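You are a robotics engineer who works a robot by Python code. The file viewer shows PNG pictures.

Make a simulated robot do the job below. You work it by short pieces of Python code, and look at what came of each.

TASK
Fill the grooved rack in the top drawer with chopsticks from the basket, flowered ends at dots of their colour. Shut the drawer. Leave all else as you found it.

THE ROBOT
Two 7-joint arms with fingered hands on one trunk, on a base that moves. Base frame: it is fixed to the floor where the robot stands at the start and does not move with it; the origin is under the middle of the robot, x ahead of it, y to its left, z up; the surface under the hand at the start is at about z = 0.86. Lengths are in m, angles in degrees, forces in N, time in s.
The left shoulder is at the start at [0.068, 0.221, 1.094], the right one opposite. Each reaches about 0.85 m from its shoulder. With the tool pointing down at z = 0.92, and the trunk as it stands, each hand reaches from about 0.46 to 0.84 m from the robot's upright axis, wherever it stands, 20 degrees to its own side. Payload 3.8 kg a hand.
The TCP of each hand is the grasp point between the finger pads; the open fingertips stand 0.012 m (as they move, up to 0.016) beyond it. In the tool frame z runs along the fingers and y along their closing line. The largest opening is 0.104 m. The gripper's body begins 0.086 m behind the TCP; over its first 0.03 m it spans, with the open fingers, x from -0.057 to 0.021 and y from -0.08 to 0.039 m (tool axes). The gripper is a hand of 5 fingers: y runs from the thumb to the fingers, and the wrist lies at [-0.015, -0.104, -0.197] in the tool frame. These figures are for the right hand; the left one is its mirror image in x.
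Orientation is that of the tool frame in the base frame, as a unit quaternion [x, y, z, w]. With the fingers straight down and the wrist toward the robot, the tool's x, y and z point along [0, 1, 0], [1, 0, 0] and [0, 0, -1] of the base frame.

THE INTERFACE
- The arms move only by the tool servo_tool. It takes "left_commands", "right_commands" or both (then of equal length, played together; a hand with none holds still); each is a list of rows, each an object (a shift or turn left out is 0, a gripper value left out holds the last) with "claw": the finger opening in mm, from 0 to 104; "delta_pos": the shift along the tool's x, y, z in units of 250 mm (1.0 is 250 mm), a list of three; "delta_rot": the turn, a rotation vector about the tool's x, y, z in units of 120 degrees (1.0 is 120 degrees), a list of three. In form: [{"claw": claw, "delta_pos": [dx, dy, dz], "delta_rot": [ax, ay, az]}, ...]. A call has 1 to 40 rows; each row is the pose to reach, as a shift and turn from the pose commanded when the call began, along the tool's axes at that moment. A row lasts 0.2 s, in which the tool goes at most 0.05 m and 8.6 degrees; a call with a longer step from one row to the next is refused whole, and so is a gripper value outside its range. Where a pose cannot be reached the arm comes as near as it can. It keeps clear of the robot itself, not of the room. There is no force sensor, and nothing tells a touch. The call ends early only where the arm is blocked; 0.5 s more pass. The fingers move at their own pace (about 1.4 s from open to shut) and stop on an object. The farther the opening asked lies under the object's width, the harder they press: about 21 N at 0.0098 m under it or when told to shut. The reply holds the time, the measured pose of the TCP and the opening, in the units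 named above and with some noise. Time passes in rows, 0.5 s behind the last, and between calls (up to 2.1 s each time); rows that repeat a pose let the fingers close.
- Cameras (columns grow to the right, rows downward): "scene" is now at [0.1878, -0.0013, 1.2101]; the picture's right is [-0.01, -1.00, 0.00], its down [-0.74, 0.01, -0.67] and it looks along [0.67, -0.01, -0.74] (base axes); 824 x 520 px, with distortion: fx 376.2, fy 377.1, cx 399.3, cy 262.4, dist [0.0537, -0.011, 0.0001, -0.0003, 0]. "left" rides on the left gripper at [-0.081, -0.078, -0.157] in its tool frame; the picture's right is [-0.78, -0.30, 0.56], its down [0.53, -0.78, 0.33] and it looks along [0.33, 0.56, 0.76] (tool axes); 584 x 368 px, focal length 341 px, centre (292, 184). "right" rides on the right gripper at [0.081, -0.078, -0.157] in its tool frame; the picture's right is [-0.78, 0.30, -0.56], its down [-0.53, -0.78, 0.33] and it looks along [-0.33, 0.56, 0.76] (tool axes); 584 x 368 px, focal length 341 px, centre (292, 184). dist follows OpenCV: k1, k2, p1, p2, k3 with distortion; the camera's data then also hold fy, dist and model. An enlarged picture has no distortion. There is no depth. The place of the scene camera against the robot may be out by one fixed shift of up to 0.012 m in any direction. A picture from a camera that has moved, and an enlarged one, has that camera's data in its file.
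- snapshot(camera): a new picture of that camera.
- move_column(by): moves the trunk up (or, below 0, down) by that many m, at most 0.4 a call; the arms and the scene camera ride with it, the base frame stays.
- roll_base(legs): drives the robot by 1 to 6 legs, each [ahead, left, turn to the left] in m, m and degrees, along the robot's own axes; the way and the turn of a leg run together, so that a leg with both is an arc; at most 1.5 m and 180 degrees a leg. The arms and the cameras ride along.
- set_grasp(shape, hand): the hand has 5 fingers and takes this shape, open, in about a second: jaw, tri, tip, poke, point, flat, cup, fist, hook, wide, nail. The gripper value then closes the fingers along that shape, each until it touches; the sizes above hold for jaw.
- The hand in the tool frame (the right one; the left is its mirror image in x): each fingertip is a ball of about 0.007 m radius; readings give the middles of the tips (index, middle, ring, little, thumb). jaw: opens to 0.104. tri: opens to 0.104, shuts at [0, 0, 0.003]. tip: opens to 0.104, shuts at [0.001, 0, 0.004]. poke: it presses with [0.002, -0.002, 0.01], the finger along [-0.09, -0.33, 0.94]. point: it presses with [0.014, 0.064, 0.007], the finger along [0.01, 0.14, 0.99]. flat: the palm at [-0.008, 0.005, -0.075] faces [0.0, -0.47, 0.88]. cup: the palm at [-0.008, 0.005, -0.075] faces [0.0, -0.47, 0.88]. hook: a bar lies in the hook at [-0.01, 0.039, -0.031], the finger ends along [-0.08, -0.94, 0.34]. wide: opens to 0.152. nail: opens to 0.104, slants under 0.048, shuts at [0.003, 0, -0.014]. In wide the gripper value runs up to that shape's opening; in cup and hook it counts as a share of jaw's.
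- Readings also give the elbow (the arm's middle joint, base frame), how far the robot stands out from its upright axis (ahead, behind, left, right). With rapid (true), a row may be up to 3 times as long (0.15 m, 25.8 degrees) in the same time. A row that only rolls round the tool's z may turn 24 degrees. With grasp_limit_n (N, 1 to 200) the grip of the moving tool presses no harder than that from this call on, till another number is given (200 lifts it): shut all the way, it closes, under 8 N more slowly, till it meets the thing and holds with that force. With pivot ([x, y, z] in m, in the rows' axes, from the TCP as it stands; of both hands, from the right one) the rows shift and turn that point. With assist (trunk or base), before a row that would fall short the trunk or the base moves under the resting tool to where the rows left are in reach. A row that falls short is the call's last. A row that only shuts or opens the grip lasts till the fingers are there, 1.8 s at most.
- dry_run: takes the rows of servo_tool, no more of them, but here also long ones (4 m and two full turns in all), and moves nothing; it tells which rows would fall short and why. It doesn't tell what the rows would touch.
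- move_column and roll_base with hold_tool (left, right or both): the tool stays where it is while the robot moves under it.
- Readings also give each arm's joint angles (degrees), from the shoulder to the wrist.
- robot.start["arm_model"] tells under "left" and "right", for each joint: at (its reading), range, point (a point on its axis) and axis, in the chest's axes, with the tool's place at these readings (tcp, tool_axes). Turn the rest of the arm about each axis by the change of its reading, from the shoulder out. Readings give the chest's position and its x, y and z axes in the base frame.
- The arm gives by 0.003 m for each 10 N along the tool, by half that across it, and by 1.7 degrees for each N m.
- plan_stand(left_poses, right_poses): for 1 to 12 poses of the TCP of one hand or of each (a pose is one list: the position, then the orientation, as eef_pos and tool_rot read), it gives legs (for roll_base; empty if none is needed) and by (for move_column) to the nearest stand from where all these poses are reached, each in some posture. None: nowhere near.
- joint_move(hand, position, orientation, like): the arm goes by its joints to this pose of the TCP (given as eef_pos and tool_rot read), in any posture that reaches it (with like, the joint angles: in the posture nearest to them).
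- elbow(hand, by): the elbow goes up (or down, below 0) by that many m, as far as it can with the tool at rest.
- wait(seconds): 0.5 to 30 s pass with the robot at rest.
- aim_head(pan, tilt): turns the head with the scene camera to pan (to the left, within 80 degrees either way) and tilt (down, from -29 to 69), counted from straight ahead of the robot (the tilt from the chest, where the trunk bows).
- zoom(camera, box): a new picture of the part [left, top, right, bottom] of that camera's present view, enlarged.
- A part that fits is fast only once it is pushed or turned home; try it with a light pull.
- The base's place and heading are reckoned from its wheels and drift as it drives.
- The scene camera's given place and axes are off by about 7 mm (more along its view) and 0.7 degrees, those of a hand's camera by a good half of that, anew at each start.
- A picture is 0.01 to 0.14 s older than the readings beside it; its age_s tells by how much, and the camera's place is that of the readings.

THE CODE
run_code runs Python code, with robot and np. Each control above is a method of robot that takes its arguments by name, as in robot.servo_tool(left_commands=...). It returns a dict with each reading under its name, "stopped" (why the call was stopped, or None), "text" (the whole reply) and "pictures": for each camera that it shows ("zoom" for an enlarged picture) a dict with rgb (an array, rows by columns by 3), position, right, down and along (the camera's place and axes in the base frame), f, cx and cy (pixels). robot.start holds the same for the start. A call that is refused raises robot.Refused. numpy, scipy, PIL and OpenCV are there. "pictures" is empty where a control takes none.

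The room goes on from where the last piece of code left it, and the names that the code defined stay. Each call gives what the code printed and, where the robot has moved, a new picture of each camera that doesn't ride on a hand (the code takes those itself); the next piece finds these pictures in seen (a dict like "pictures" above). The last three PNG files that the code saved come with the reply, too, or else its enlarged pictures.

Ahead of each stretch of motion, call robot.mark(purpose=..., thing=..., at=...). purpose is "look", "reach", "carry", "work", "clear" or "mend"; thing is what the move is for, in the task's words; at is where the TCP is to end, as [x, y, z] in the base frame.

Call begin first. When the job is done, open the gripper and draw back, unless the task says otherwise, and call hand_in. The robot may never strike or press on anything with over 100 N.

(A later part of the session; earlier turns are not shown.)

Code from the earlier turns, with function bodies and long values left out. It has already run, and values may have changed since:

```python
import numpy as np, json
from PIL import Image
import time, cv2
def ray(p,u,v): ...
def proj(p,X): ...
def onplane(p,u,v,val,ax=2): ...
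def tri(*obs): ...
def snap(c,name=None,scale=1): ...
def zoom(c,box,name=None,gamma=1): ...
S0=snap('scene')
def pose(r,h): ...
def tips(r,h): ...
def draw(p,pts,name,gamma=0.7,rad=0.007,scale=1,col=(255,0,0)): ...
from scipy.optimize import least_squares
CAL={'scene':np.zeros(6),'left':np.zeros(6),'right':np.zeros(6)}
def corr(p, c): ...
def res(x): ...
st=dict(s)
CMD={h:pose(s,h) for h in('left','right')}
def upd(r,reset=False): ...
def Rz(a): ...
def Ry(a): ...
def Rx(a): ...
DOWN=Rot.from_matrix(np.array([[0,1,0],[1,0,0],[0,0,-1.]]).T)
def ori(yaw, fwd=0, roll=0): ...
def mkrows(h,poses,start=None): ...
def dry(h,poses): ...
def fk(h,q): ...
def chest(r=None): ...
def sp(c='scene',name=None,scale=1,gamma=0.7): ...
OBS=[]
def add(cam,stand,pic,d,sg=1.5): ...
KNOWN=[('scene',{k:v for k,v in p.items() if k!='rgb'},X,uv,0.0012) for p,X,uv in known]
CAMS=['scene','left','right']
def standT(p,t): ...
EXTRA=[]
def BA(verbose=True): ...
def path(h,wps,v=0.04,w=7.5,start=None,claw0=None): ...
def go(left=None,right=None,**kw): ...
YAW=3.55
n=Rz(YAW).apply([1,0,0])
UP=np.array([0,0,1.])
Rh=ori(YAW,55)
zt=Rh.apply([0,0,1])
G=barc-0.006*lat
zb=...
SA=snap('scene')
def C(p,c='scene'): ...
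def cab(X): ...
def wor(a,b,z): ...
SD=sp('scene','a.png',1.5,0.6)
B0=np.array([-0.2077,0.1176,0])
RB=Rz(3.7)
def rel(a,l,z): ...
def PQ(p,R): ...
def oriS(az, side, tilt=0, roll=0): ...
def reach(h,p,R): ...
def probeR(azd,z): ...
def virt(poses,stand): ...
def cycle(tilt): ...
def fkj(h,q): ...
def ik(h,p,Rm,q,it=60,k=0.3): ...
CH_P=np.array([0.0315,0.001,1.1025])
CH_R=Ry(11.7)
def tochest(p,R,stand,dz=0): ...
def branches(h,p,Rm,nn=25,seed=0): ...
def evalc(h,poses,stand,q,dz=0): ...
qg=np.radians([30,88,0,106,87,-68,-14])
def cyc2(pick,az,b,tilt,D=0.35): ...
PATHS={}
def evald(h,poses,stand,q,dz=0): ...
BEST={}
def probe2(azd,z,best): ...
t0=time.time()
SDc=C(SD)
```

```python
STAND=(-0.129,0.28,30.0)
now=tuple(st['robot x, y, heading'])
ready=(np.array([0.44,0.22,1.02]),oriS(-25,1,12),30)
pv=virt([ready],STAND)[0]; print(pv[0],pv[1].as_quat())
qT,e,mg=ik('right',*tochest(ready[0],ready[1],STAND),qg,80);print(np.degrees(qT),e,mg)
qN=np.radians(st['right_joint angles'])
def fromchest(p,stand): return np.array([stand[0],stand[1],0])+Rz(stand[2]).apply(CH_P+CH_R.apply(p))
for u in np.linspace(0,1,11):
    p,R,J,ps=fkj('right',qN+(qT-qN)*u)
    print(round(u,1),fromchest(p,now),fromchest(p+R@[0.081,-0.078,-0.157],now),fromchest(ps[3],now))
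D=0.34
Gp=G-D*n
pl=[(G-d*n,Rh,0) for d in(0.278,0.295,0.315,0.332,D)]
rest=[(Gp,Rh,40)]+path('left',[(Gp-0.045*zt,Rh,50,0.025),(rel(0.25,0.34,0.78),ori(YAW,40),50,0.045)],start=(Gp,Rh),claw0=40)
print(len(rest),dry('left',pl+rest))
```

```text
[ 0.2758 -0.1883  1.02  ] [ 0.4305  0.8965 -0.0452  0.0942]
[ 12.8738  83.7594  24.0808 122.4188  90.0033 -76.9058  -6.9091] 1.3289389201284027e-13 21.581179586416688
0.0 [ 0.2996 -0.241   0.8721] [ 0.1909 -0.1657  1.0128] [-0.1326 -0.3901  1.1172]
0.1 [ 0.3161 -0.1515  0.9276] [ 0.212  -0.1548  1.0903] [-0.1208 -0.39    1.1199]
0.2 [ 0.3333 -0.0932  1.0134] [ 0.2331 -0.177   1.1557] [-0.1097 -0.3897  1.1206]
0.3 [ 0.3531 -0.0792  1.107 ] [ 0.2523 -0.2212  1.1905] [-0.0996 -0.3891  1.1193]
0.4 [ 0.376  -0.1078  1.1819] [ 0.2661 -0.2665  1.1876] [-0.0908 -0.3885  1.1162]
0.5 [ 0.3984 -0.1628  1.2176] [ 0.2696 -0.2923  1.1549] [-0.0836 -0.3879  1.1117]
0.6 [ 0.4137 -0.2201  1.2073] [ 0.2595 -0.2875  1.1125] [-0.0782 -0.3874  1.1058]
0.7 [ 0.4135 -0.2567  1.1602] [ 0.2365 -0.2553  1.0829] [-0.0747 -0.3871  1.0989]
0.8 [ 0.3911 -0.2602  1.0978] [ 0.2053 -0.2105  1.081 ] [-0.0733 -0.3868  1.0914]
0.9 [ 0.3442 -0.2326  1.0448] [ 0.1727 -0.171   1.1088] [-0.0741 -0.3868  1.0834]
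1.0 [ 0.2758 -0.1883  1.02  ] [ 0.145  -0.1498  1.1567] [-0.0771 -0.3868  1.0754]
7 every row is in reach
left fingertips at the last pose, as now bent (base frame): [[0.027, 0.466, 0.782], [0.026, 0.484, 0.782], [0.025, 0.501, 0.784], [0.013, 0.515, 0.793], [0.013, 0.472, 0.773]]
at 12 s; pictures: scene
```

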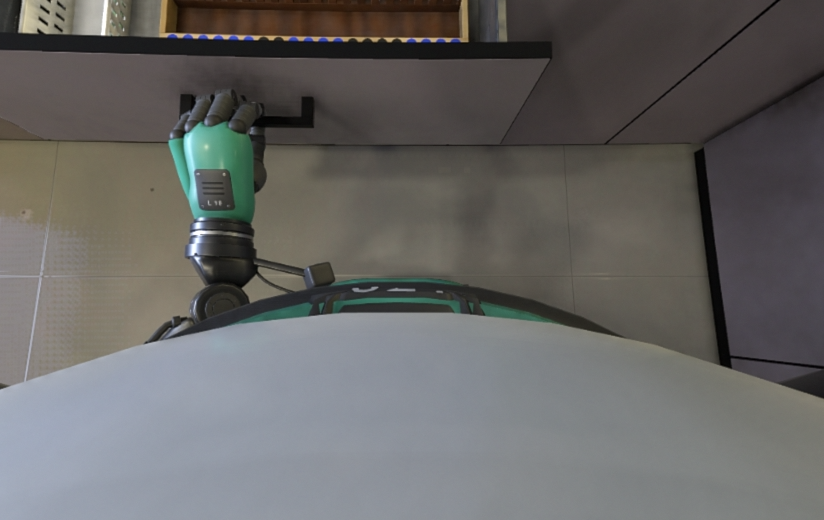

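```python
robot.mark(purpose='work',thing='top drawer',at=Gp.tolist())
r=go(left=pl)
if np.linalg.norm(np.array(r['left_eef_pos'])-Gp)<0.005 and r['left_finger_gap']>0.003:
    robot.mark(purpose='clear',thing='top drawer handle',at=rest[-1][0].tolist())
    r=go(left=rest)
zD=zoom('scene',[150,80,450,270],'a.png',0.6)
```

```text
left at [0.0814 0.3039 0.7427] err [ 0.0018 -0.0005 -0.0035] rot err [-0.05 -0.24 -0.11] gap 0.0057 q [-46.3, 35.0, -24.6, 128.1, 58.0, 50.7, -53.1] elbow [-0.354, 0.4892, 0.9426]
t 13.8 stopped None
left at [0.0186 0.4717 0.777 ] err [-0.0012 -0.0013 -0.003 ] rot err [-0.27  0.12 -0.46] gap 0.0488 q [-48.9, 115.9, -44.6, 140.1, 102.5, 103.3, -30.5] elbow [-0.0612, 0.6218, 1.1308]
t 17.3 stopped None
at 17 s; pictures: scene, a.png
```

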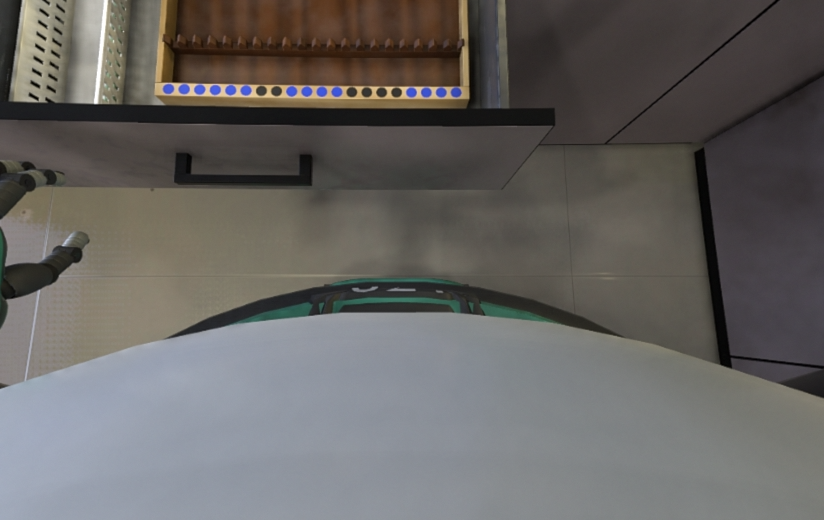

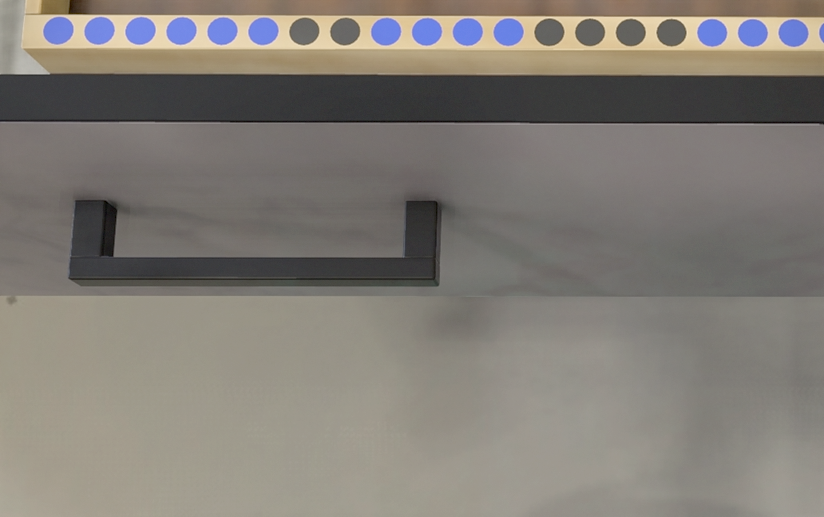

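```python
s4=dict(st)
zE1=zoom('scene',[145,10,325,123]);zE2=zoom('scene',[305,10,485,123]);SE=snap('scene')
print('handle',cab(onplane(C(zD),433,279,0.750)),cab(onplane(C(zD),69,278,0.750)))
robot.mark(purpose='reach',thing='chopsticks in the basket',at=ready[0].tolist())
try:
    r=upd(robot.joint_move(hand='right',position=[float(v) for v in pv[0]],orientation=[float(v) for v in pv[1].as_quat()],like=[float(v) for v in np.degrees(qT)]),True)
    print(r['text'])
except robot.Refused as e: print('refused',e)
```

```text
handle [-0.3415 -0.074   0.75  ] [-0.3413  0.0778  0.75  ]
clock: 22.6
left_eef_pos: [0.0181, 0.4726, 0.7779]
left_tool_rot: [0.645, 0.684, 0.248, 0.234]
left_finger_gap: 0.0488
left_shape: jaw
left_fingertips: [[-0.0063, 0.0327, 0.0037], [0.011, 0.032, 0.0046], [0.0274, 0.0312, -0.0005], [0.0421, 0.0343, -0.0132], [-0.0007, -0.0332, 0.0036]]
left_joint angles: [-48.7, 114.7, -44.3, 139.5, 102.6, 102.4, -31.1]
left_elbow: [-0.0697, 0.6219, 1.1283]
right_eef_pos: [0.276, -0.1874, 1.0202]
right_tool_rot: [0.431, 0.896, -0.045, 0.097]
right_finger_gap: 0.1037
right_shape: jaw
right_fingertips: [[0.0063, 0.057, 0.0027], [-0.0111, 0.0592, 0.0043], [-0.0282, 0.0585, 0.0], [-0.0432, 0.0568, -0.0188], [-0.0002, -0.0594, 0.0019]]
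right_joint angles: [169.1, 93.7, -134.3, 122.6, 91.5, -73.4, -7.1]
right_elbow: [-0.0883, -0.3886, 1.0952]
trunk travel left (down, up): [-0.18, 0.276]
robot x, y, heading: [-0.2077, 0.1176, 3.7]
stands out: [0.54, 0.379, 0.57, 0.58]
chest position: [-0.1776, 0.1225, 1.1055]
chest axes: [[0.978, 0.0623, -0.199], [-0.0635, 0.998, 0.0], [0.1986, 0.0126, 0.98]]
head pan, tilt: [-0.8, 68.8]
at 23 s; pictures: scene, 738_zoom.png, 739_zoom.png
```

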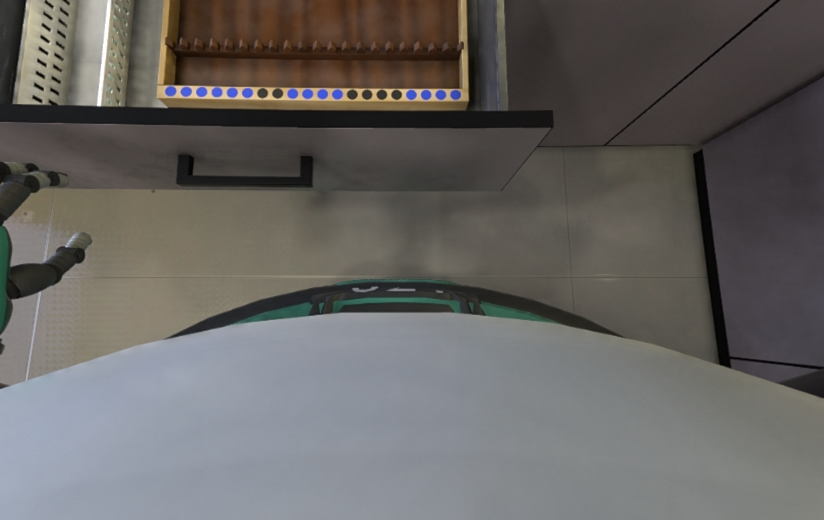

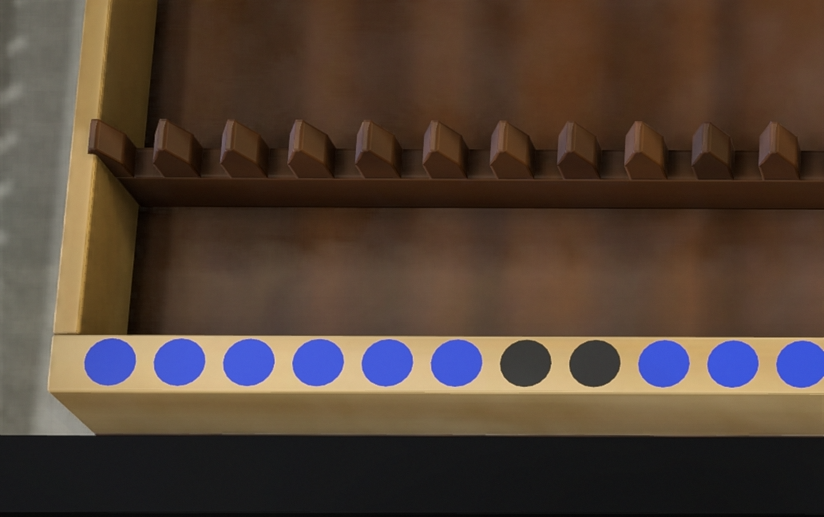

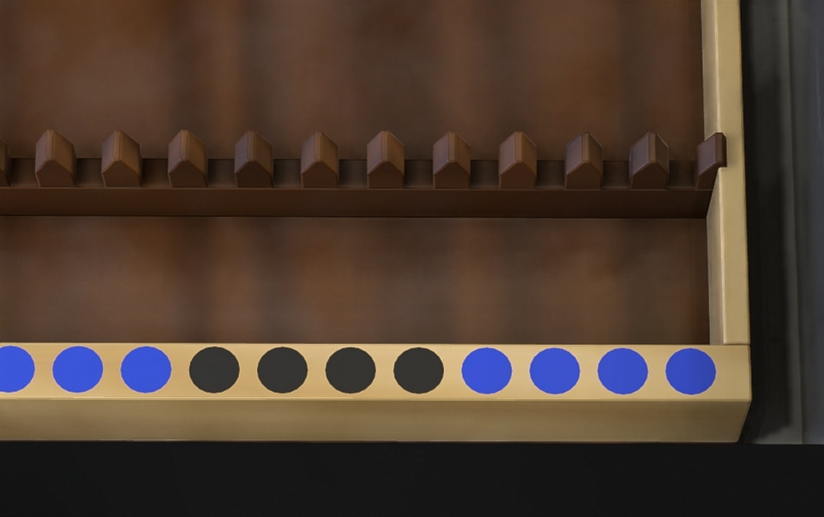

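```python
x,y,hd=st['robot x, y, heading']
dv=Rz(-hd).apply([STAND[0]-x,STAND[1]-y,0]);th=STAND[2]-hd
leg=Rz(-th/2).apply(dv)/np.sinc(np.radians(th/2)/np.pi)
print(leg,th)
r=upd(robot.roll_base(legs=[[float(leg[0]),float(leg[1]),float(th)]]),True)
print(r['text'])
SF=sp('scene')
```

```text
[0.1235 0.1338 0.    ] 26.3
clock: 25.0
left_eef_pos: [-0.0922, 0.698, 0.7774]
left_tool_rot: [0.466, 0.816, 0.298, 0.169]
left_finger_gap: 0.0488
left_shape: jaw
left_fingertips: [[-0.0063, 0.0327, 0.0037], [0.011, 0.032, 0.0046], [0.0274, 0.0312, -0.0005], [0.0421, 0.0343, -0.0132], [-0.0007, -0.0332, 0.0036]]
left_joint angles: [-48.7, 114.7, -44.3, 139.6, 102.6, 102.4, -31.1]
left_elbow: [-0.2427, 0.7946, 1.1313]
right_eef_pos: [0.4393, 0.2284, 1.0202]
right_tool_rot: [0.208, 0.973, -0.021, 0.101]
right_finger_gap: 0.1037
right_shape: jaw
right_fingertips: [[0.0063, 0.057, 0.0027], [-0.0111, 0.0592, 0.0043], [-0.0282, 0.0585, 0.0], [-0.0432, 0.0568, -0.0188], [-0.0002, -0.0594, 0.0019]]
right_joint angles: [169.0, 93.5, -134.3, 122.3, 92.0, -73.4, -7.2]
right_elbow: [0.2091, -0.1132, 1.0926]
trunk travel left (down, up): [-0.18, 0.276]
robot x, y, heading: [-0.129, 0.2808, 30.8]
stands out: [0.539, 0.361, 0.57, 0.581]
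chest position: [-0.1064, 0.297, 1.1052]
chest axes: [[0.8416, 0.5024, -0.1985], [-0.5125, 0.8587, 0.0004], [0.1706, 0.1014, 0.9801]]
head pan, tilt: [-0.8, 68.8]
at 25 s; pictures: scene
```

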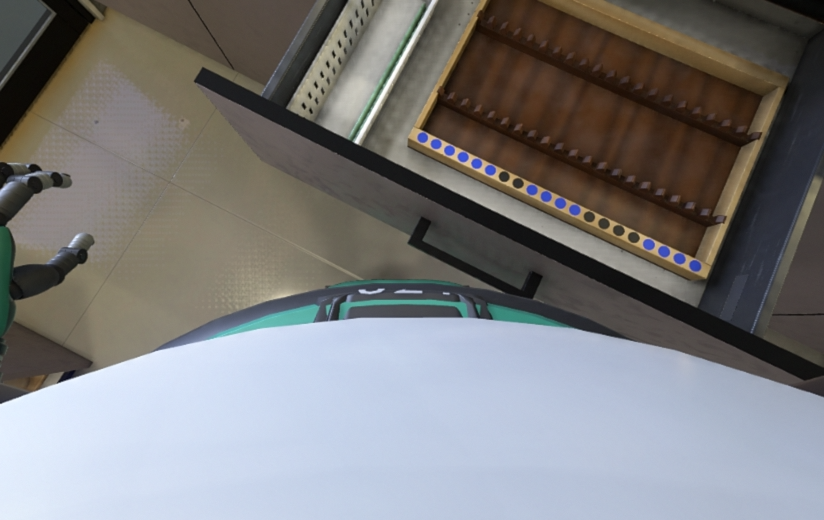

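```python
s5=dict(st)
zF1=zoom('scene',[395,70,595,196]);zF2=zoom('scene',[560,160,760,286]);zF3=zoom('scene',[600,40,800,166]);zF4=zoom('scene',[450,0,650,126]);zF5=zoom('scene',[380,190,580,316],'b.png',0.6)
robot.mark(purpose='look',thing='basket and rack',at=CMD['right'][0].tolist())
r=upd(robot.aim_head(pan=-24,tilt=37))
SG=sp('scene','a.png',1.5,0.7)
print({k:v for k,v in SG.items() if k!='rgb'})
```

```text
{'position': array([0.0433, 0.3373, 1.2141]), 'right': array([ 0.1264, -0.9887,  0.0807]), 'down': array([-0.7247, -0.1476, -0.6731]), 'along': array([ 0.6774,  0.0266, -0.7352]), 'f': 376.2, 'cx': 399.3, 'cy': 262.4, 'fy': 377.1, 'dist': array([ 0.0537, -0.011 ,  0.0001, -0.0003,  0.    ]), 'model': 'radial', 'age_s': 0.031}
at 26 s; pictures: scene, b.png, a.png
```

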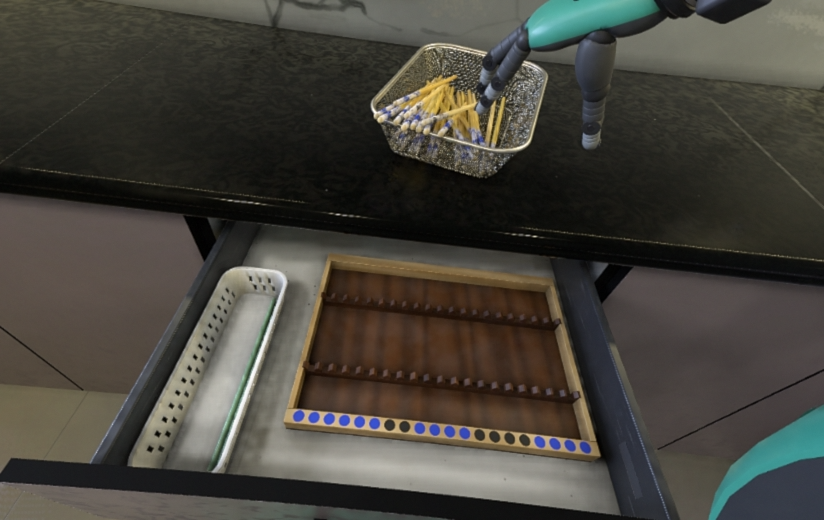

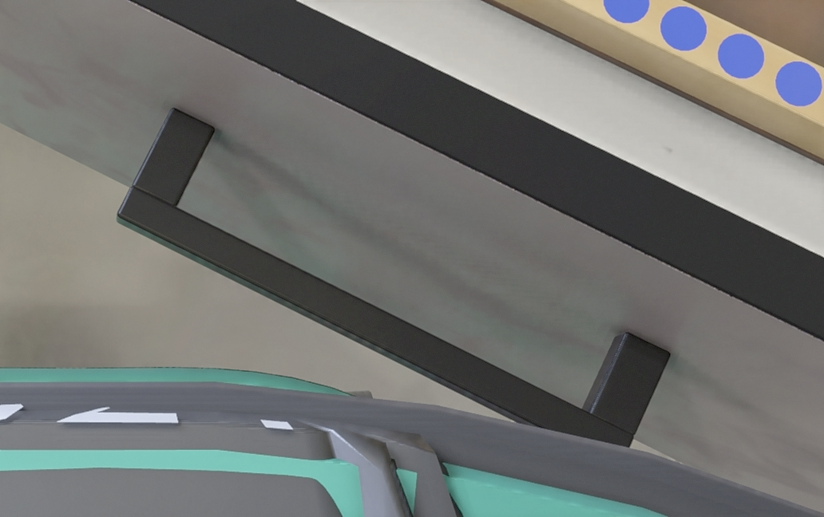

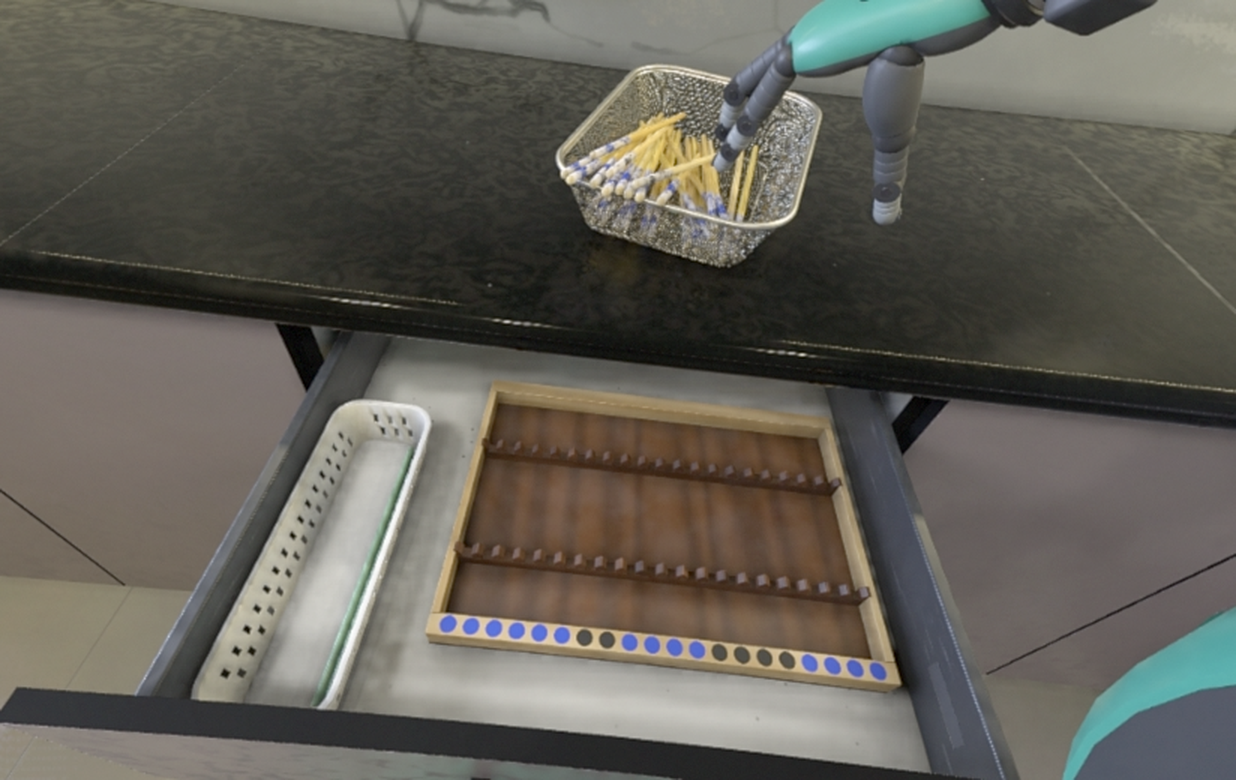

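```python
s6=dict(st)
zG1=zoom('scene',[365,65,502,151],'a.png',0.9)
RG=sp('right','b.png',1.5,0.8)
zG2=zoom('scene',[440,60,640,186]); draw(C(zG2),tips(st,'right'),'c.png',0.7)
print({k:v for k,v in RG.items() if k!='rgb'})
```

```text
{'position': array([0.3044, 0.2031, 1.1578]), 'right': array([0.7087, 0.0078, 0.7054]), 'down': array([ 0.2236, -0.9508, -0.2141]), 'along': array([ 0.6692,  0.3095, -0.6756]), 'f': 340.9, 'cx': 292.0, 'cy': 184.0, 'age_s': 0.042}
at 26 s; pictures: a.png, b.png, c.png
```

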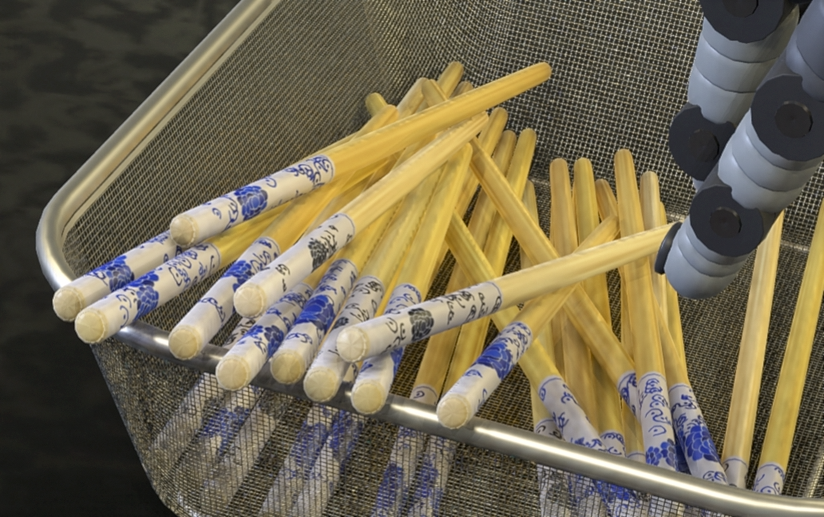

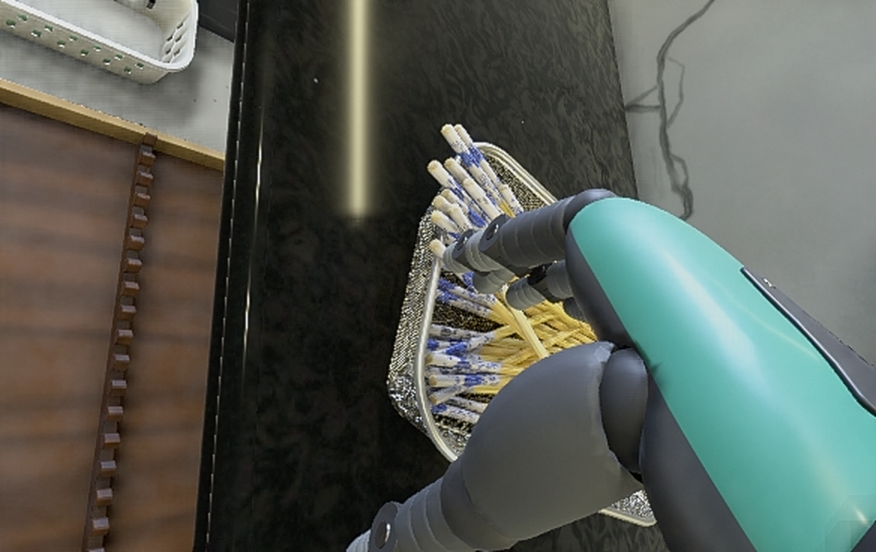

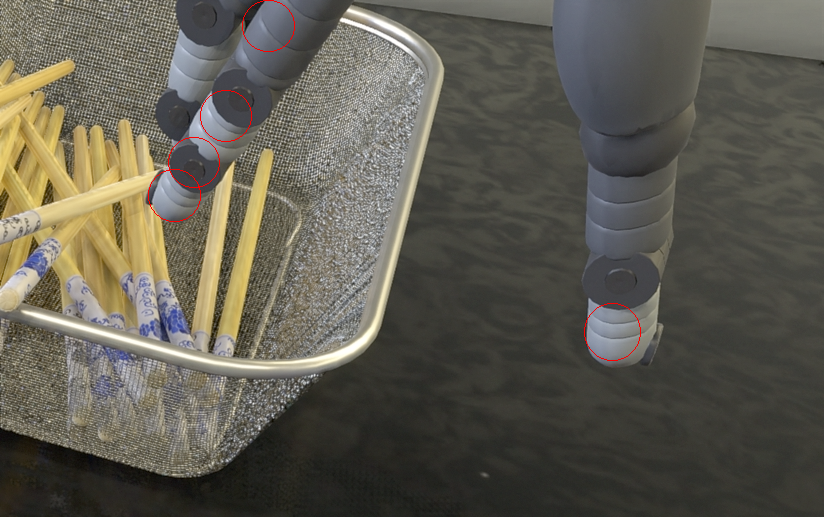

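```python
def zoom2(c,box,name=None,gamma=0.8,sc=1.5):
    p=zoom(c,box)
    if name:
        im=Image.fromarray((255*(p['rgb']/255.)**gamma).astype(np.uint8))
        if sc!=1: im=im.resize((int(im.width*sc),int(im.height*sc)),Image.BICUBIC)
        im.save(name)
    return p
zRG1=zoom2('right',[240,75,420,188],'a.png',0.9,1.5)
zRG2=zoom2('right',[250,170,430,300],'b.png',0.9,1.5)
zRG3=zoom2('right',[0,60,260,224],'c.png',0.6,1.5)
```

```text
at 26 s; pictures: a.png, b.png, c.png
```

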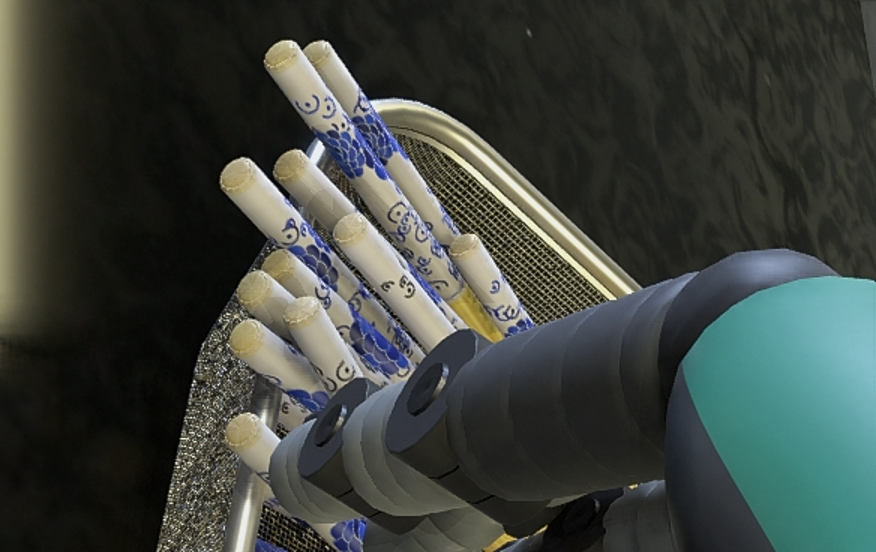

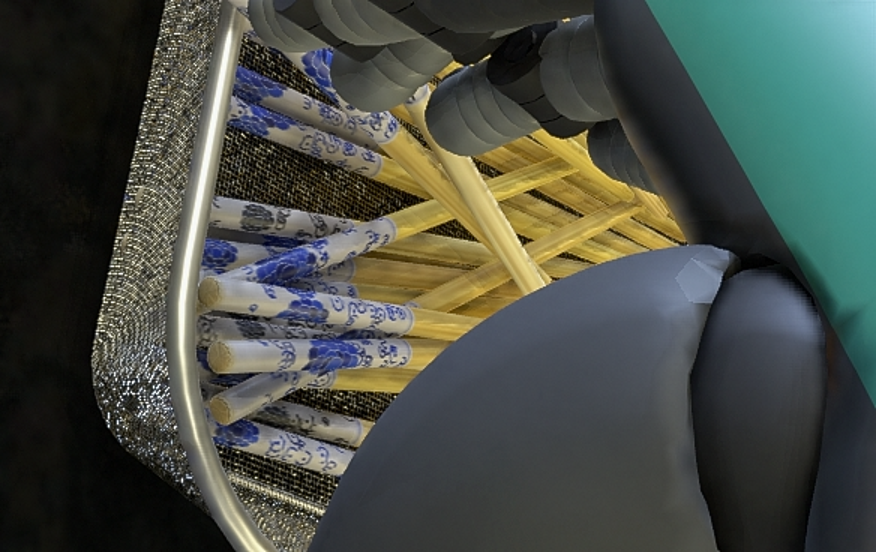

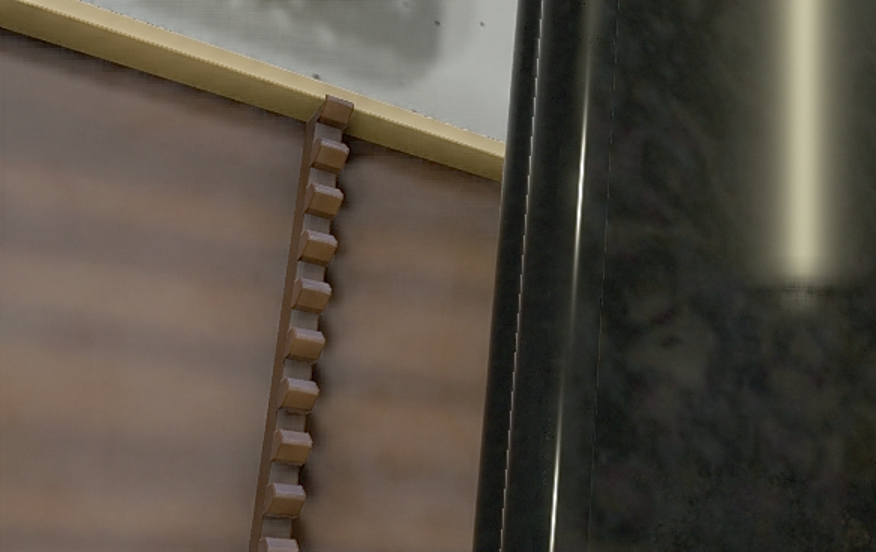

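```python
zG3=zoom2('scene',[275,335,445,445],'a.png',0.65,1)
zG4=zoom2('scene',[450,365,620,472],'b.png',0.65,1)
zG5=zoom2('scene',[310,240,580,345],'c.png',0.65,1)
zG6=zoom2('scene',[310,245,450,333]);zG7=zoom2('scene',[440,262,580,350])
```

```text
at 26 s; pictures: a.png, b.png, c.png
```

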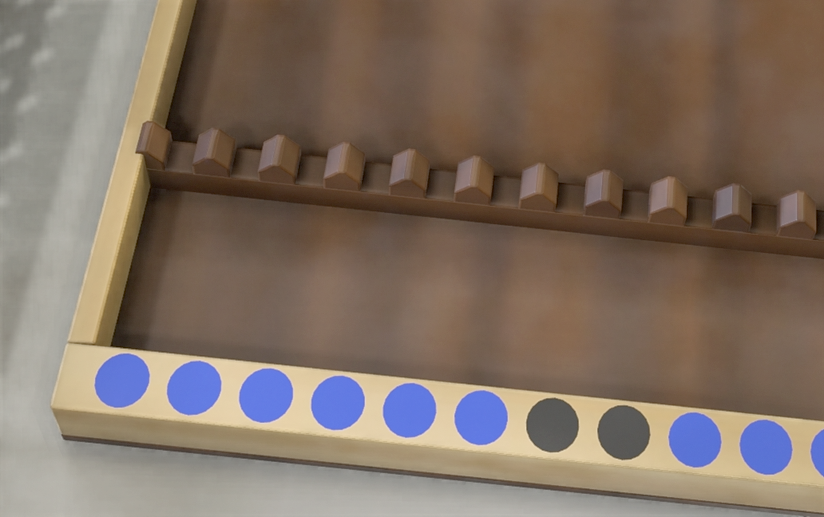

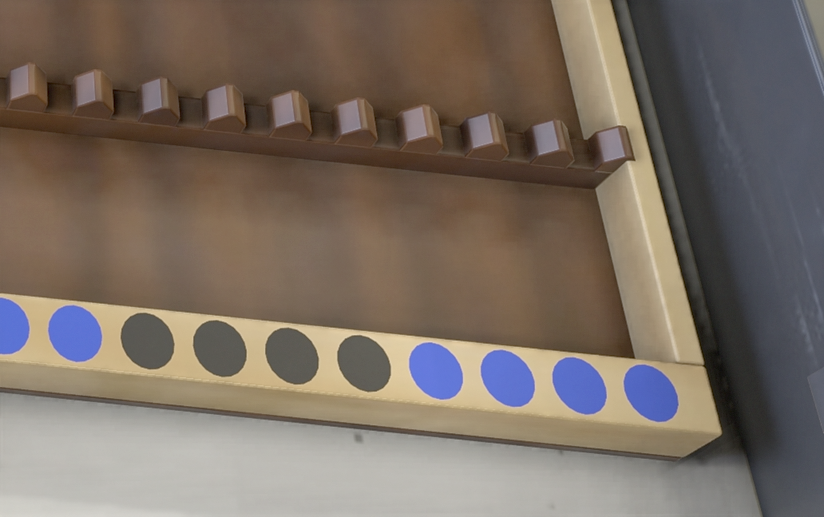

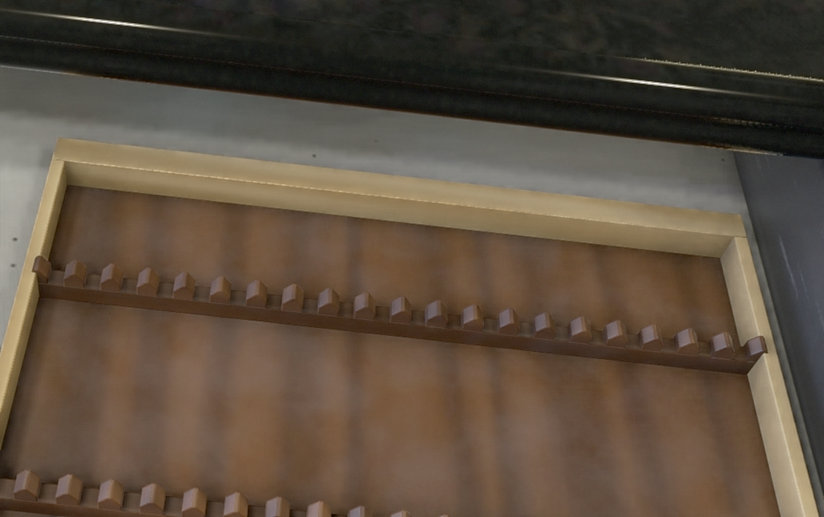

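```python
from scipy import ndimage as ndi
def dots(p,zr=0.69):
    a=p['rgb'].astype(float);q=C(p);out={}
    bright=(a[...,0]>a[...,2]+35)&(a[...,0]>105)&(a[...,1]>0.72*a[...,0])
    hole=ndi.binary_fill_holes(ndi.binary_closing(bright))&~bright
    lab,nn=ndi.label(ndi.binary_opening(hole,iterations=2))
    for i in range(1,nn+1):
        m=lab==i
        if 500<m.sum()<3500:
            v,u=ndi.center_of_mass(m);X=cab(onplane(q,u,v,zr));out[(u,v)]=X
    return out
for nm,p in dict(zE1=zE1,zE2=zE2,zF1=zF1,zF2=zF2,zG3=zG3,zG4=zG4).items():
    d=dots(p);X=np.array(sorted(d.values(),key=lambda x:-x[1]));print(nm,len(d),X[:,0].mean().round(4) if len(X) else None,X[:,1].round(4) if len(X) else None)
EG=dict(A=(67,304),B=(91,326),C=(183,229),D=(184,343),E=(249,301),F=(232,373),G=(286,367),H=(320,386),I=(351,344),J=(368,397),K=(453,412))
cand=[(318,51),(282,55),(464,246),(237,174),(290,165),(351,227),(277,265),(253,288),(302,310),(247,336),(243,431)]
candb=[(97,257),(101,288),(153,305),(222,342),(171,339),(140,334),(124,326),(75,331),(61,318)]
for k,uv in EG.items():
    rr=[]
    for c in cand:
        X,e=tri((C(zG1),*uv),(C(zRG1,'right'),c[0]/1.5,c[1]/1.5))
        if e[0]<0.003: rr.append((c,X.round(3).tolist(),e[0],proj(C(zb),X)[0].round().tolist()))
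    print(k,rr)
```

```text
zE1 10 -0.191 [ 0.1301  0.1098  0.0896  0.0693  0.049   0.0288  0.0085 -0.0118 -0.032
 -0.0523]
zE2 10 -0.1911 [-0.0726 -0.0928 -0.1131 -0.1334 -0.1536 -0.1739 -0.1942 -0.2144 -0.2347
 -0.255 ]
zF1 9 -0.1926 [ 0.1251  0.1048  0.0846  0.0643  0.0441  0.0238  0.0035 -0.0167 -0.037 ]
zF2 9 -0.1922 [-0.0978 -0.118  -0.1383 -0.1586 -0.1788 -0.1991 -0.2193 -0.2396 -0.2599]
zG3 10 -0.1965 [ 0.1271  0.107   0.0869  0.0668  0.0467  0.0266  0.0065 -0.0136 -0.0337
 -0.0538]
zG4 9 -0.1962 [-0.0939 -0.114  -0.1341 -0.1542 -0.1743 -0.1944 -0.2145 -0.2346 -0.2547]
A [((318, 51), [0.527, 0.41, 0.953], 0.0008, [-17.0, 305.0]), ((282, 55), [0.52, 0.408, 0.953], 0.0026, [-17.0, 313.0])]
B [((282, 55), [0.514, 0.403, 0.955], 0.0004, [-9.0, 316.0])]
C [((318, 51), [0.495, 0.381, 0.986], 0.0027, [4.0, 249.0]), ((464, 246), [0.587, 0.391, 0.944], 0.0002, [96.0, 259.0])]
D [((290, 165), [0.522, 0.382, 0.95], 0.0003, [59.0, 322.0]), ((351, 227), [0.556, 0.387, 0.934], 0.0025, [90.0, 324.0])]
E [((282, 55), [0.477, 0.367, 0.988], 0.0029, [26.0, 268.0]), ((290, 165), [0.502, 0.367, 0.971], 0.0014, [68.0, 289.0]), ((351, 227), [0.532, 0.37, 0.957], 0.0005, [98.0, 290.0])]
F [((237, 174), [0.501, 0.369, 0.956], 0.0002, [72.0, 334.0]), ((277, 265), [0.535, 0.371, 0.936], 0.0014, [113.0, 346.0]), ((302, 310), [0.557, 0.372, 0.923], 0.0019, [135.0, 352.0])]
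G [((237, 174), [0.488, 0.358, 0.968], 0.0016, [83.0, 318.0]), ((277, 265), [0.518, 0.359, 0.95], 0.0002, [123.0, 330.0]), ((302, 310), [0.538, 0.359, 0.939], 0.0001, [144.0, 335.0])]
H [((253, 288), [0.51, 0.35, 0.951], 0.0003, [139.0, 338.0]), ((247, 336), [0.522, 0.349, 0.942], 0.0029, [158.0, 349.0])]
I [((237, 174), [0.472, 0.345, 0.984], 0.0018, [94.0, 292.0]), ((277, 265), [0.499, 0.345, 0.968], 0.0005, [132.0, 303.0]), ((253, 288), [0.5, 0.343, 0.965], 0.0024, [140.0, 312.0]), ((302, 310), [0.516, 0.345, 0.959], 0.0002, [153.0, 308.0])]
J [((247, 336), [0.509, 0.339, 0.951], 0.0004, [168.0, 341.0])]
K [((243, 431), [0.509, 0.32, 0.951], 0.0002, [223.0, 345.0])]
at 26 s; pictures: none, as the robot has not moved
```

```python
HD={0:0.1,1:3.7,2:30.8}
for nm,p,stn in(('zE1',zE1,1),('zE2',zE2,1),('zF1',zF1,2),('zF2',zF2,2),('zG3',zG3,2),('zG4',zG4,2)):
    d=dots(p);add('scene',stn,p,{'dot%02d'%int(round((0.127-X[1])/0.0202)):uv for uv,X in d.items()},1.5)
ER=dict(A=(318,51),B=(282,55),C=(464,246),D=(290,165),E=(351,227),F=(237,174),G=(277,265),H=(253,288),I=(302,310),J=(247,336),K=(243,431))
add('scene',2,zG1,{'e'+k:v for k,v in EG.items()}|dict(tC=(548,70),tE=(485,118),sC=(331,165),sE=(345,225),sI=(499,293),sK=(523,330)),2.5)
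add('right',2,zRG1,{'e'+k:(v[0]/1.5,v[1]/1.5) for k,v in ER.items()},1.7)
add('scene',1,zb,dict(eC=(96,257),eE=(100,288),eI=(152,305),eK=(222,342),eJ=(170,339),eH=(140,334),eG=(124,326),eF=(74,331),eD=(60,318),tC=(448,153),sC=(233,217),sE=(218,248),sI=(305,278),sK=(331,302)),2.5)
z0=dict(position=S0['position'],right=S0['right'],down=S0['down'],along=S0['along'],f=994.0,cx=1071.2,cy=574.0)
add('scene',0,z0,dict(eA=(49,350),eB=(43,367),eD=(106,385),eC=(195,287),eE=(151,338),eI=(187,356),eK=(251,386),eJ=(203,384),eH=(177,382)),2.5)
# far comb: left end block's top corners, second tooth's ridge
add('right',2,zRG3,dict(fc0n=(326/1.5,95/1.5),fc0f=(354/1.5,103/1.5)),1.5)
add('scene',2,zG5,dict(fc0n=(33,270),fc0f=(37,257)),1.5)
T6=tips(s6,'right'); pz={k:v for k,v in zG2.items() if k!='rgb'}
KNOWN=[k if len(k)==6 else k+((0 if i<6 else 1),) for i,k in enumerate(KNOWN)]
KNOWN+=[('scene',pz,T6[0],(177,196),0.001,2),('scene',pz,T6[4],(616,336),0.001,2)]
SHIFT=np.zeros(3); STT={0:np.zeros(3),1:np.zeros(3),2:np.zeros(3)}
def full(p,c,stn,cal,shift,stt,d=0):
    q=corr(p,cal[c]+d)
    if c=='scene': q['position']=q['position']+Rz(HD[stn]).apply(shift)
    return standT(q,stt[stn]) if stt is not None and stn!=2 else q
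def C(p,c='scene',stn=2): return full(p,c,stn,CAL,SHIFT,STT)
def BA(verbose=True):
    global SHIFT
    names=sorted({o[3] for o in OBS}); names=[nm for nm in names if sum(o[3]==nm for o in OBS)>=2]
    X0=[tri(*[(C(o[2],o[0],o[1]),o[4],o[5]) for o in OBS if o[3]==nm])[0] for nm in names]
    idx={nm:i for i,nm in enumerate(names)};groups={}
    for o in OBS:
        if o[3] in idx: groups.setdefault(id(o[2]),[]).append(o)
    G_=list(groups.values());UV=[np.array([[o[4],o[5]] for o in g]) for g in G_];ID=[[idx[o[3]] for o in g] for g in G_]
    dn=[nm for nm in names if nm.startswith('dot')];di=np.array([int(nm[3:]) for nm in dn]);Ad=np.c_[np.ones(len(di)),di];Pd=np.eye(len(di))-Ad@np.linalg.pinv(Ad)
    def f(x):
        cal={c:x[6*i:6*i+6] for i,c in enumerate(CAMS)}; stt={0:x[18:21],1:x[21:24]};sh=x[24:27]
        dp=x[27:27+6*len(G_)].reshape(-1,6); X=x[27+6*len(G_):].reshape(-1,3); r=[]
        for g,d,uv0,ii in zip(G_,dp,UV,ID):
            q=full(g[0][2],g[0][0],g[0][1],cal,sh,stt,d)
            r.append(((proj(q,X[ii])-uv0)/g[0][6]).ravel()); r.append(d[:3]/0.0004);r.append(d[3:]/0.001)
        for c,p,Xk,uv,sg,stn in KNOWN:
            o,d=ray(full(p,c,stn,cal,sh,None),*uv); r.append(((Xk-o)-d*((Xk-o)@d))/sg)
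        P={nm:X[i] for nm,i in idx.items()}
        r.append([(P[a][2]-P[b][2])/0.0005 for a,b in [('h1RTo','h1LTo'),('h1RFb','h1LFb'),('h1RTo','h1RFt'),('h1LTo','h1LFt'),('h2RFb','h2LFb'),('dot00','dot19')]])
        for a,b in [('h1RFb','h2RFb'),('h1LFb','h2LFb'),('h1LTo','h2LTo')]: r.append((P[a][:2]-P[b][:2])/0.0007)
        r.append((Pd@np.array([P[nm] for nm in dn])).ravel()/0.0002)
        for e in EXTRA: r.append(e(P))
        r+=[cal['scene'][:3]/0.004,cal['scene'][3:]/0.008,sh/0.006]
        for c in('left','right'): r+=[cal[c][:3]/0.0025,cal[c][3:]/0.0045]
        r+=[(stt[0]-stt[1])/0.005,stt[1]/0.006]
        return np.concatenate(r)
    x0=np.r_[CAL['scene'],CAL['left'],CAL['right'],STT[0],STT[1],SHIFT,np.zeros(6*len(G_)),np.ravel(X0)]
    so=least_squares(f,x0,x_scale=0.01,loss='soft_l1',f_scale=2,max_nfev=15)
    for i,c in enumerate(CAMS): CAL[c]=so.x[6*i:6*i+6]
    STT[0]=so.x[18:21];STT[1]=so.x[21:24];SHIFT=so.x[24:27]
    X=so.x[27+6*len(G_):].reshape(-1,3)
    sd=np.sqrt(np.diag(np.linalg.pinv(so.jac.T@so.jac)))
    if verbose:
        print('cost',so.cost,'n',len(so.fun),'stands',STT,'shift',SHIFT,'max res',np.abs(so.fun).max())
        for i,c in enumerate(CAMS): print(c,CAL[c],'sd',sd[6*i:6*i+6])
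    BA.sd={nm:sd[27+6*len(G_)+3*i:][:3] for nm,i in idx.items()}
    return {nm:X[i] for nm,i in idx.items()}
t0=time.time();PT=BA();print(time.time()-t0)
for k,v in PT.items():
    if k[0] in'estf' or k in('dot00','dot19','h1RFb','h1LFb'): print(k,v,BA.sd[k])
print(np.linalg.norm(PT['tC']-PT['eC']),[np.linalg.norm(PT['s'+k]-PT['e'+k]).round(4) for k in'CEIK'],np.linalg.norm(PT['dot00']-PT['dot19'])/19)
```

```text
cost 36.57468586807314 n 569 stands {0: array([ 0.002 , -0.0011,  0.0008]), 1: array([ 0.0003, -0.0003,  0.0013]), 2: array([0., 0., 0.])} shift [-0.0039 -0.0027 -0.0027] max res 7.304053109847018
scene [-0.0025 -0.0007  0.0036 -0.018   0.0023 -0.013 ] sd [0.0024 0.0019 0.0016 0.0021 0.0016 0.0015]
left [-0.0018 -0.0014 -0.0032 -0.0023 -0.0011 -0.0007] sd [0.001  0.0011 0.0011 0.0028 0.0028 0.0029]
right [-0.0003 -0.0019  0.0037  0.004   0.005  -0.0013] sd [0.0011 0.0013 0.0014 0.0031 0.0027 0.0028]
22.643093585968018
dot00 [0.2093 0.4436 0.6956] [0.0018 0.0011 0.0037]
dot19 [0.234  0.067  0.6956] [0.0019 0.0019 0.0037]
eA [0.5256 0.4098 0.9538] [0.002  0.0012 0.0015]
eB [0.5131 0.4021 0.9557] [0.0019 0.0011 0.0014]
eC [0.586  0.3911 0.9449] [0.0025 0.0012 0.0016]
eD [0.5187 0.3815 0.952 ] [0.0021 0.0011 0.0015]
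eE [0.531  0.3693 0.9577] [0.002  0.0011 0.0015]
eF [0.5    0.369  0.9568] [0.0019 0.001  0.0014]
eG [0.5171 0.3584 0.9508] [0.0021 0.001  0.0015]
eH [0.5094 0.3501 0.9519] [0.0019 0.001  0.0014]
eI [0.5151 0.3449 0.9596] [0.0019 0.001  0.0014]
eJ [0.508  0.3394 0.9517] [0.0019 0.001  0.0014]
eK [0.5076 0.3204 0.9514] [0.0019 0.0009 0.0014]
fc0f [0.4091 0.4684 0.6943] [0.002  0.0016 0.0036]
fc0n [0.3991 0.4674 0.6953] [0.0019 0.0016 0.0036]
h1LFb [0.4076 0.4069 0.7421] [0.0014 0.0018 0.0012]
h1RFb [0.4176 0.2562 0.742 ] [0.0014 0.0015 0.0012]
sC [0.6608 0.3602 0.9321] [0.005  0.0013 0.0024]
sE [0.6135 0.3527 0.9388] [0.0043 0.0012 0.0023]
sI [0.588  0.312  0.9398] [0.004  0.001  0.0022]
sK [0.591  0.3042 0.9298] [0.004  0.001  0.0022]
tC [0.8255 0.3    0.9   ] [0.0074 0.0014 0.0031]
0.26008475961183497 [np.float64(0.0819), np.float64(0.0863), np.float64(0.0824), np.float64(0.0876)] 0.019860385197026754
at 26 s; pictures: none, as the robot has not moved
```

```python
ZR=0.694
RO=onplane(C(zG3),122,380,ZR); R19=onplane(C(zG4),651,393,ZR)
rl=(RO-R19);PITCH=np.linalg.norm(rl)/19;rl/=np.linalg.norm(rl);rn=np.cross(rl,UP);print(RO,PITCH,np.degrees(np.arctan2(rn[1],rn[0])))
def rk(X): X=np.array(X)-RO; return np.stack([X@rn,X@rl,X[...,2]+ZR],-1)
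def rw(a,b,z): return RO+a*rn+b*rl+(z-ZR)*UP
def atA(p,u,v,a):
    o,d=ray(p,u,v); return rk(o+d*((RO+a*rn-o)@rn)/(d@rn))
def atB(p,u,v,b):
    o,d=ray(p,u,v); return rk(o+d*((RO+b*rl-o)@rl)/(d@rl))
for nm,p,uv in[('farL',zG5,(65,161)),('farR',zG5,(734,237)),('nearL',zG3,(112,346)),('nearR',zG4,(675,363)),('nearRout',zG4,(721,433)),('ncombL',zG3,(147,154)),('ncombR',zG4,(630,161)),('fcombR',zG5,(762,354))]:
    print(nm,rk(onplane(C(p),*uv,ZR)))
an=rk(onplane(C(zG3),147,154,ZR))[0]
for nm,uv in[('groove floor front',(436,197)),('tooth apex front',(409,164)),('comb foot',(437,217)),('tooth base l',(389,192)),('tooth base r',(424,196))]: print(nm,atA(C(zG3),*uv,an))
zW=zoom2('scene',[540,240,780,392],'a.png',0.55,1)
Image.fromarray((255*(zF3['rgb']/255.)**0.55).astype(np.uint8)).save('b.png')
# right wall top from two stands
def plane2(p,a,b):
    o,d1=ray(p,*a);_,d2=ray(p,*b);nn=np.cross(d1,d2);nn/=np.linalg.norm(nn);return nn,nn@o
def line2(pl1,pl2):
    d=np.cross(pl1[0],pl2[0]);d/=np.linalg.norm(d);X=np.linalg.solve(np.array([pl1[0],pl2[0],d]),[pl1[1],pl2[1],d@[0.35,0,0.75]]);return X,d
X,d=line2(plane2(C(SG),(583,262),(680,519)),plane2(C(SA,'scene',1),(468,205),(488,338)));print(rk(X),d)
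```

```text
[0.2097 0.4439 0.694 ] 0.01991325573814594 3.740826093322018
farL [0.2716 0.0098 0.694 ]
farR [ 0.2713 -0.3877  0.694 ]
nearL [0.0089 0.005  0.694 ]
nearR [ 0.0087 -0.3873  0.694 ]
nearRout [-0.0086 -0.3955  0.694 ]
ncombL [0.0662 0.0087 0.694 ]
ncombR [ 0.066  -0.3889  0.694 ]
fcombR [ 0.1898 -0.3871  0.694 ]
groove floor front [ 0.0662 -0.0786  0.6856]
tooth apex front [ 0.0662 -0.0701  0.706 ]
comb foot [ 0.0662 -0.0793  0.6714]
tooth base l [ 0.0662 -0.0642  0.6856]
tooth base r [ 0.0662 -0.075   0.6854]
[ 0.1116 -0.4313  0.745 ] [ 0.9955  0.0123 -0.0941]
at 26 s; pictures: a.png, b.png
```

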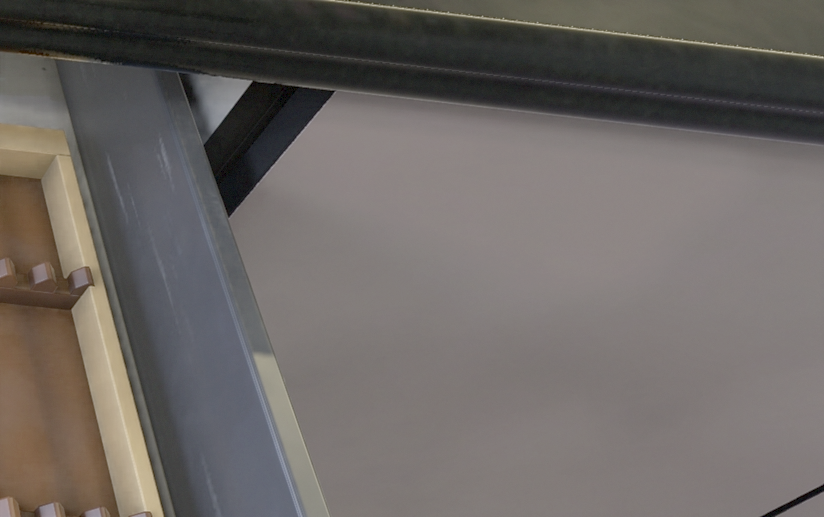

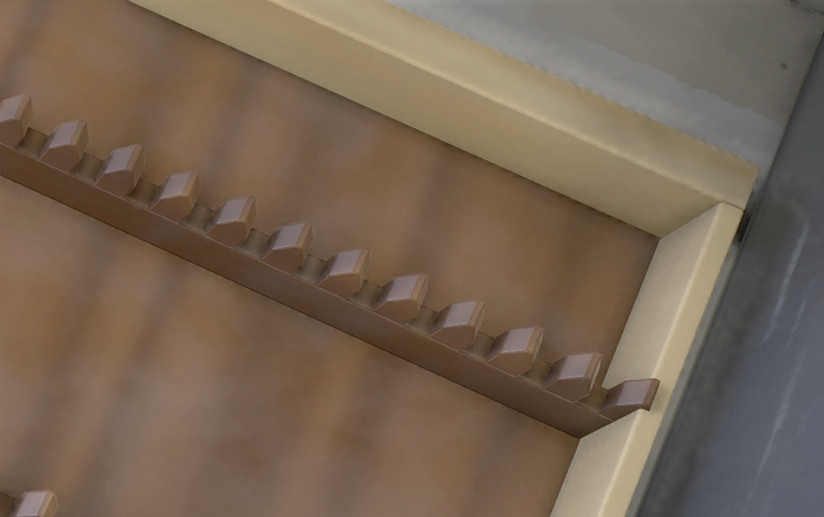

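```python
robot.mark(purpose='reach',thing='blue chopstick in the basket',at=[0.69,0.35,0.926])
r=upd(robot.set_grasp(shape='tip',hand='right'))
print(r['right_fingertips'],r['right_finger_gap'],r['right_eef_pos'],r['right_joint angles'])
zH=zoom2('scene',[420,0,720,190],'a.png',0.7,1)
RH=sp('right','b.png',1.5,0.8)
zH1=zoom2('scene',[365,65,502,151]);zH2=zoom2('scene',[420,80,540,160],'c.png',0.9,1)
```

```text
[[0.0002, 0.0586, 0.0034], [-0.009, -0.0033, -0.0462], [-0.0251, -0.0064, -0.0529], [-0.0365, -0.0084, -0.0553], [-0.0002, -0.0594, 0.0019]] 0.1032 [0.4392, 0.2286, 1.0202] [169.0, 93.5, -134.3, 122.3, 91.9, -73.4, -7.2]
at 27 s; pictures: scene, a.png, b.png, c.png
```

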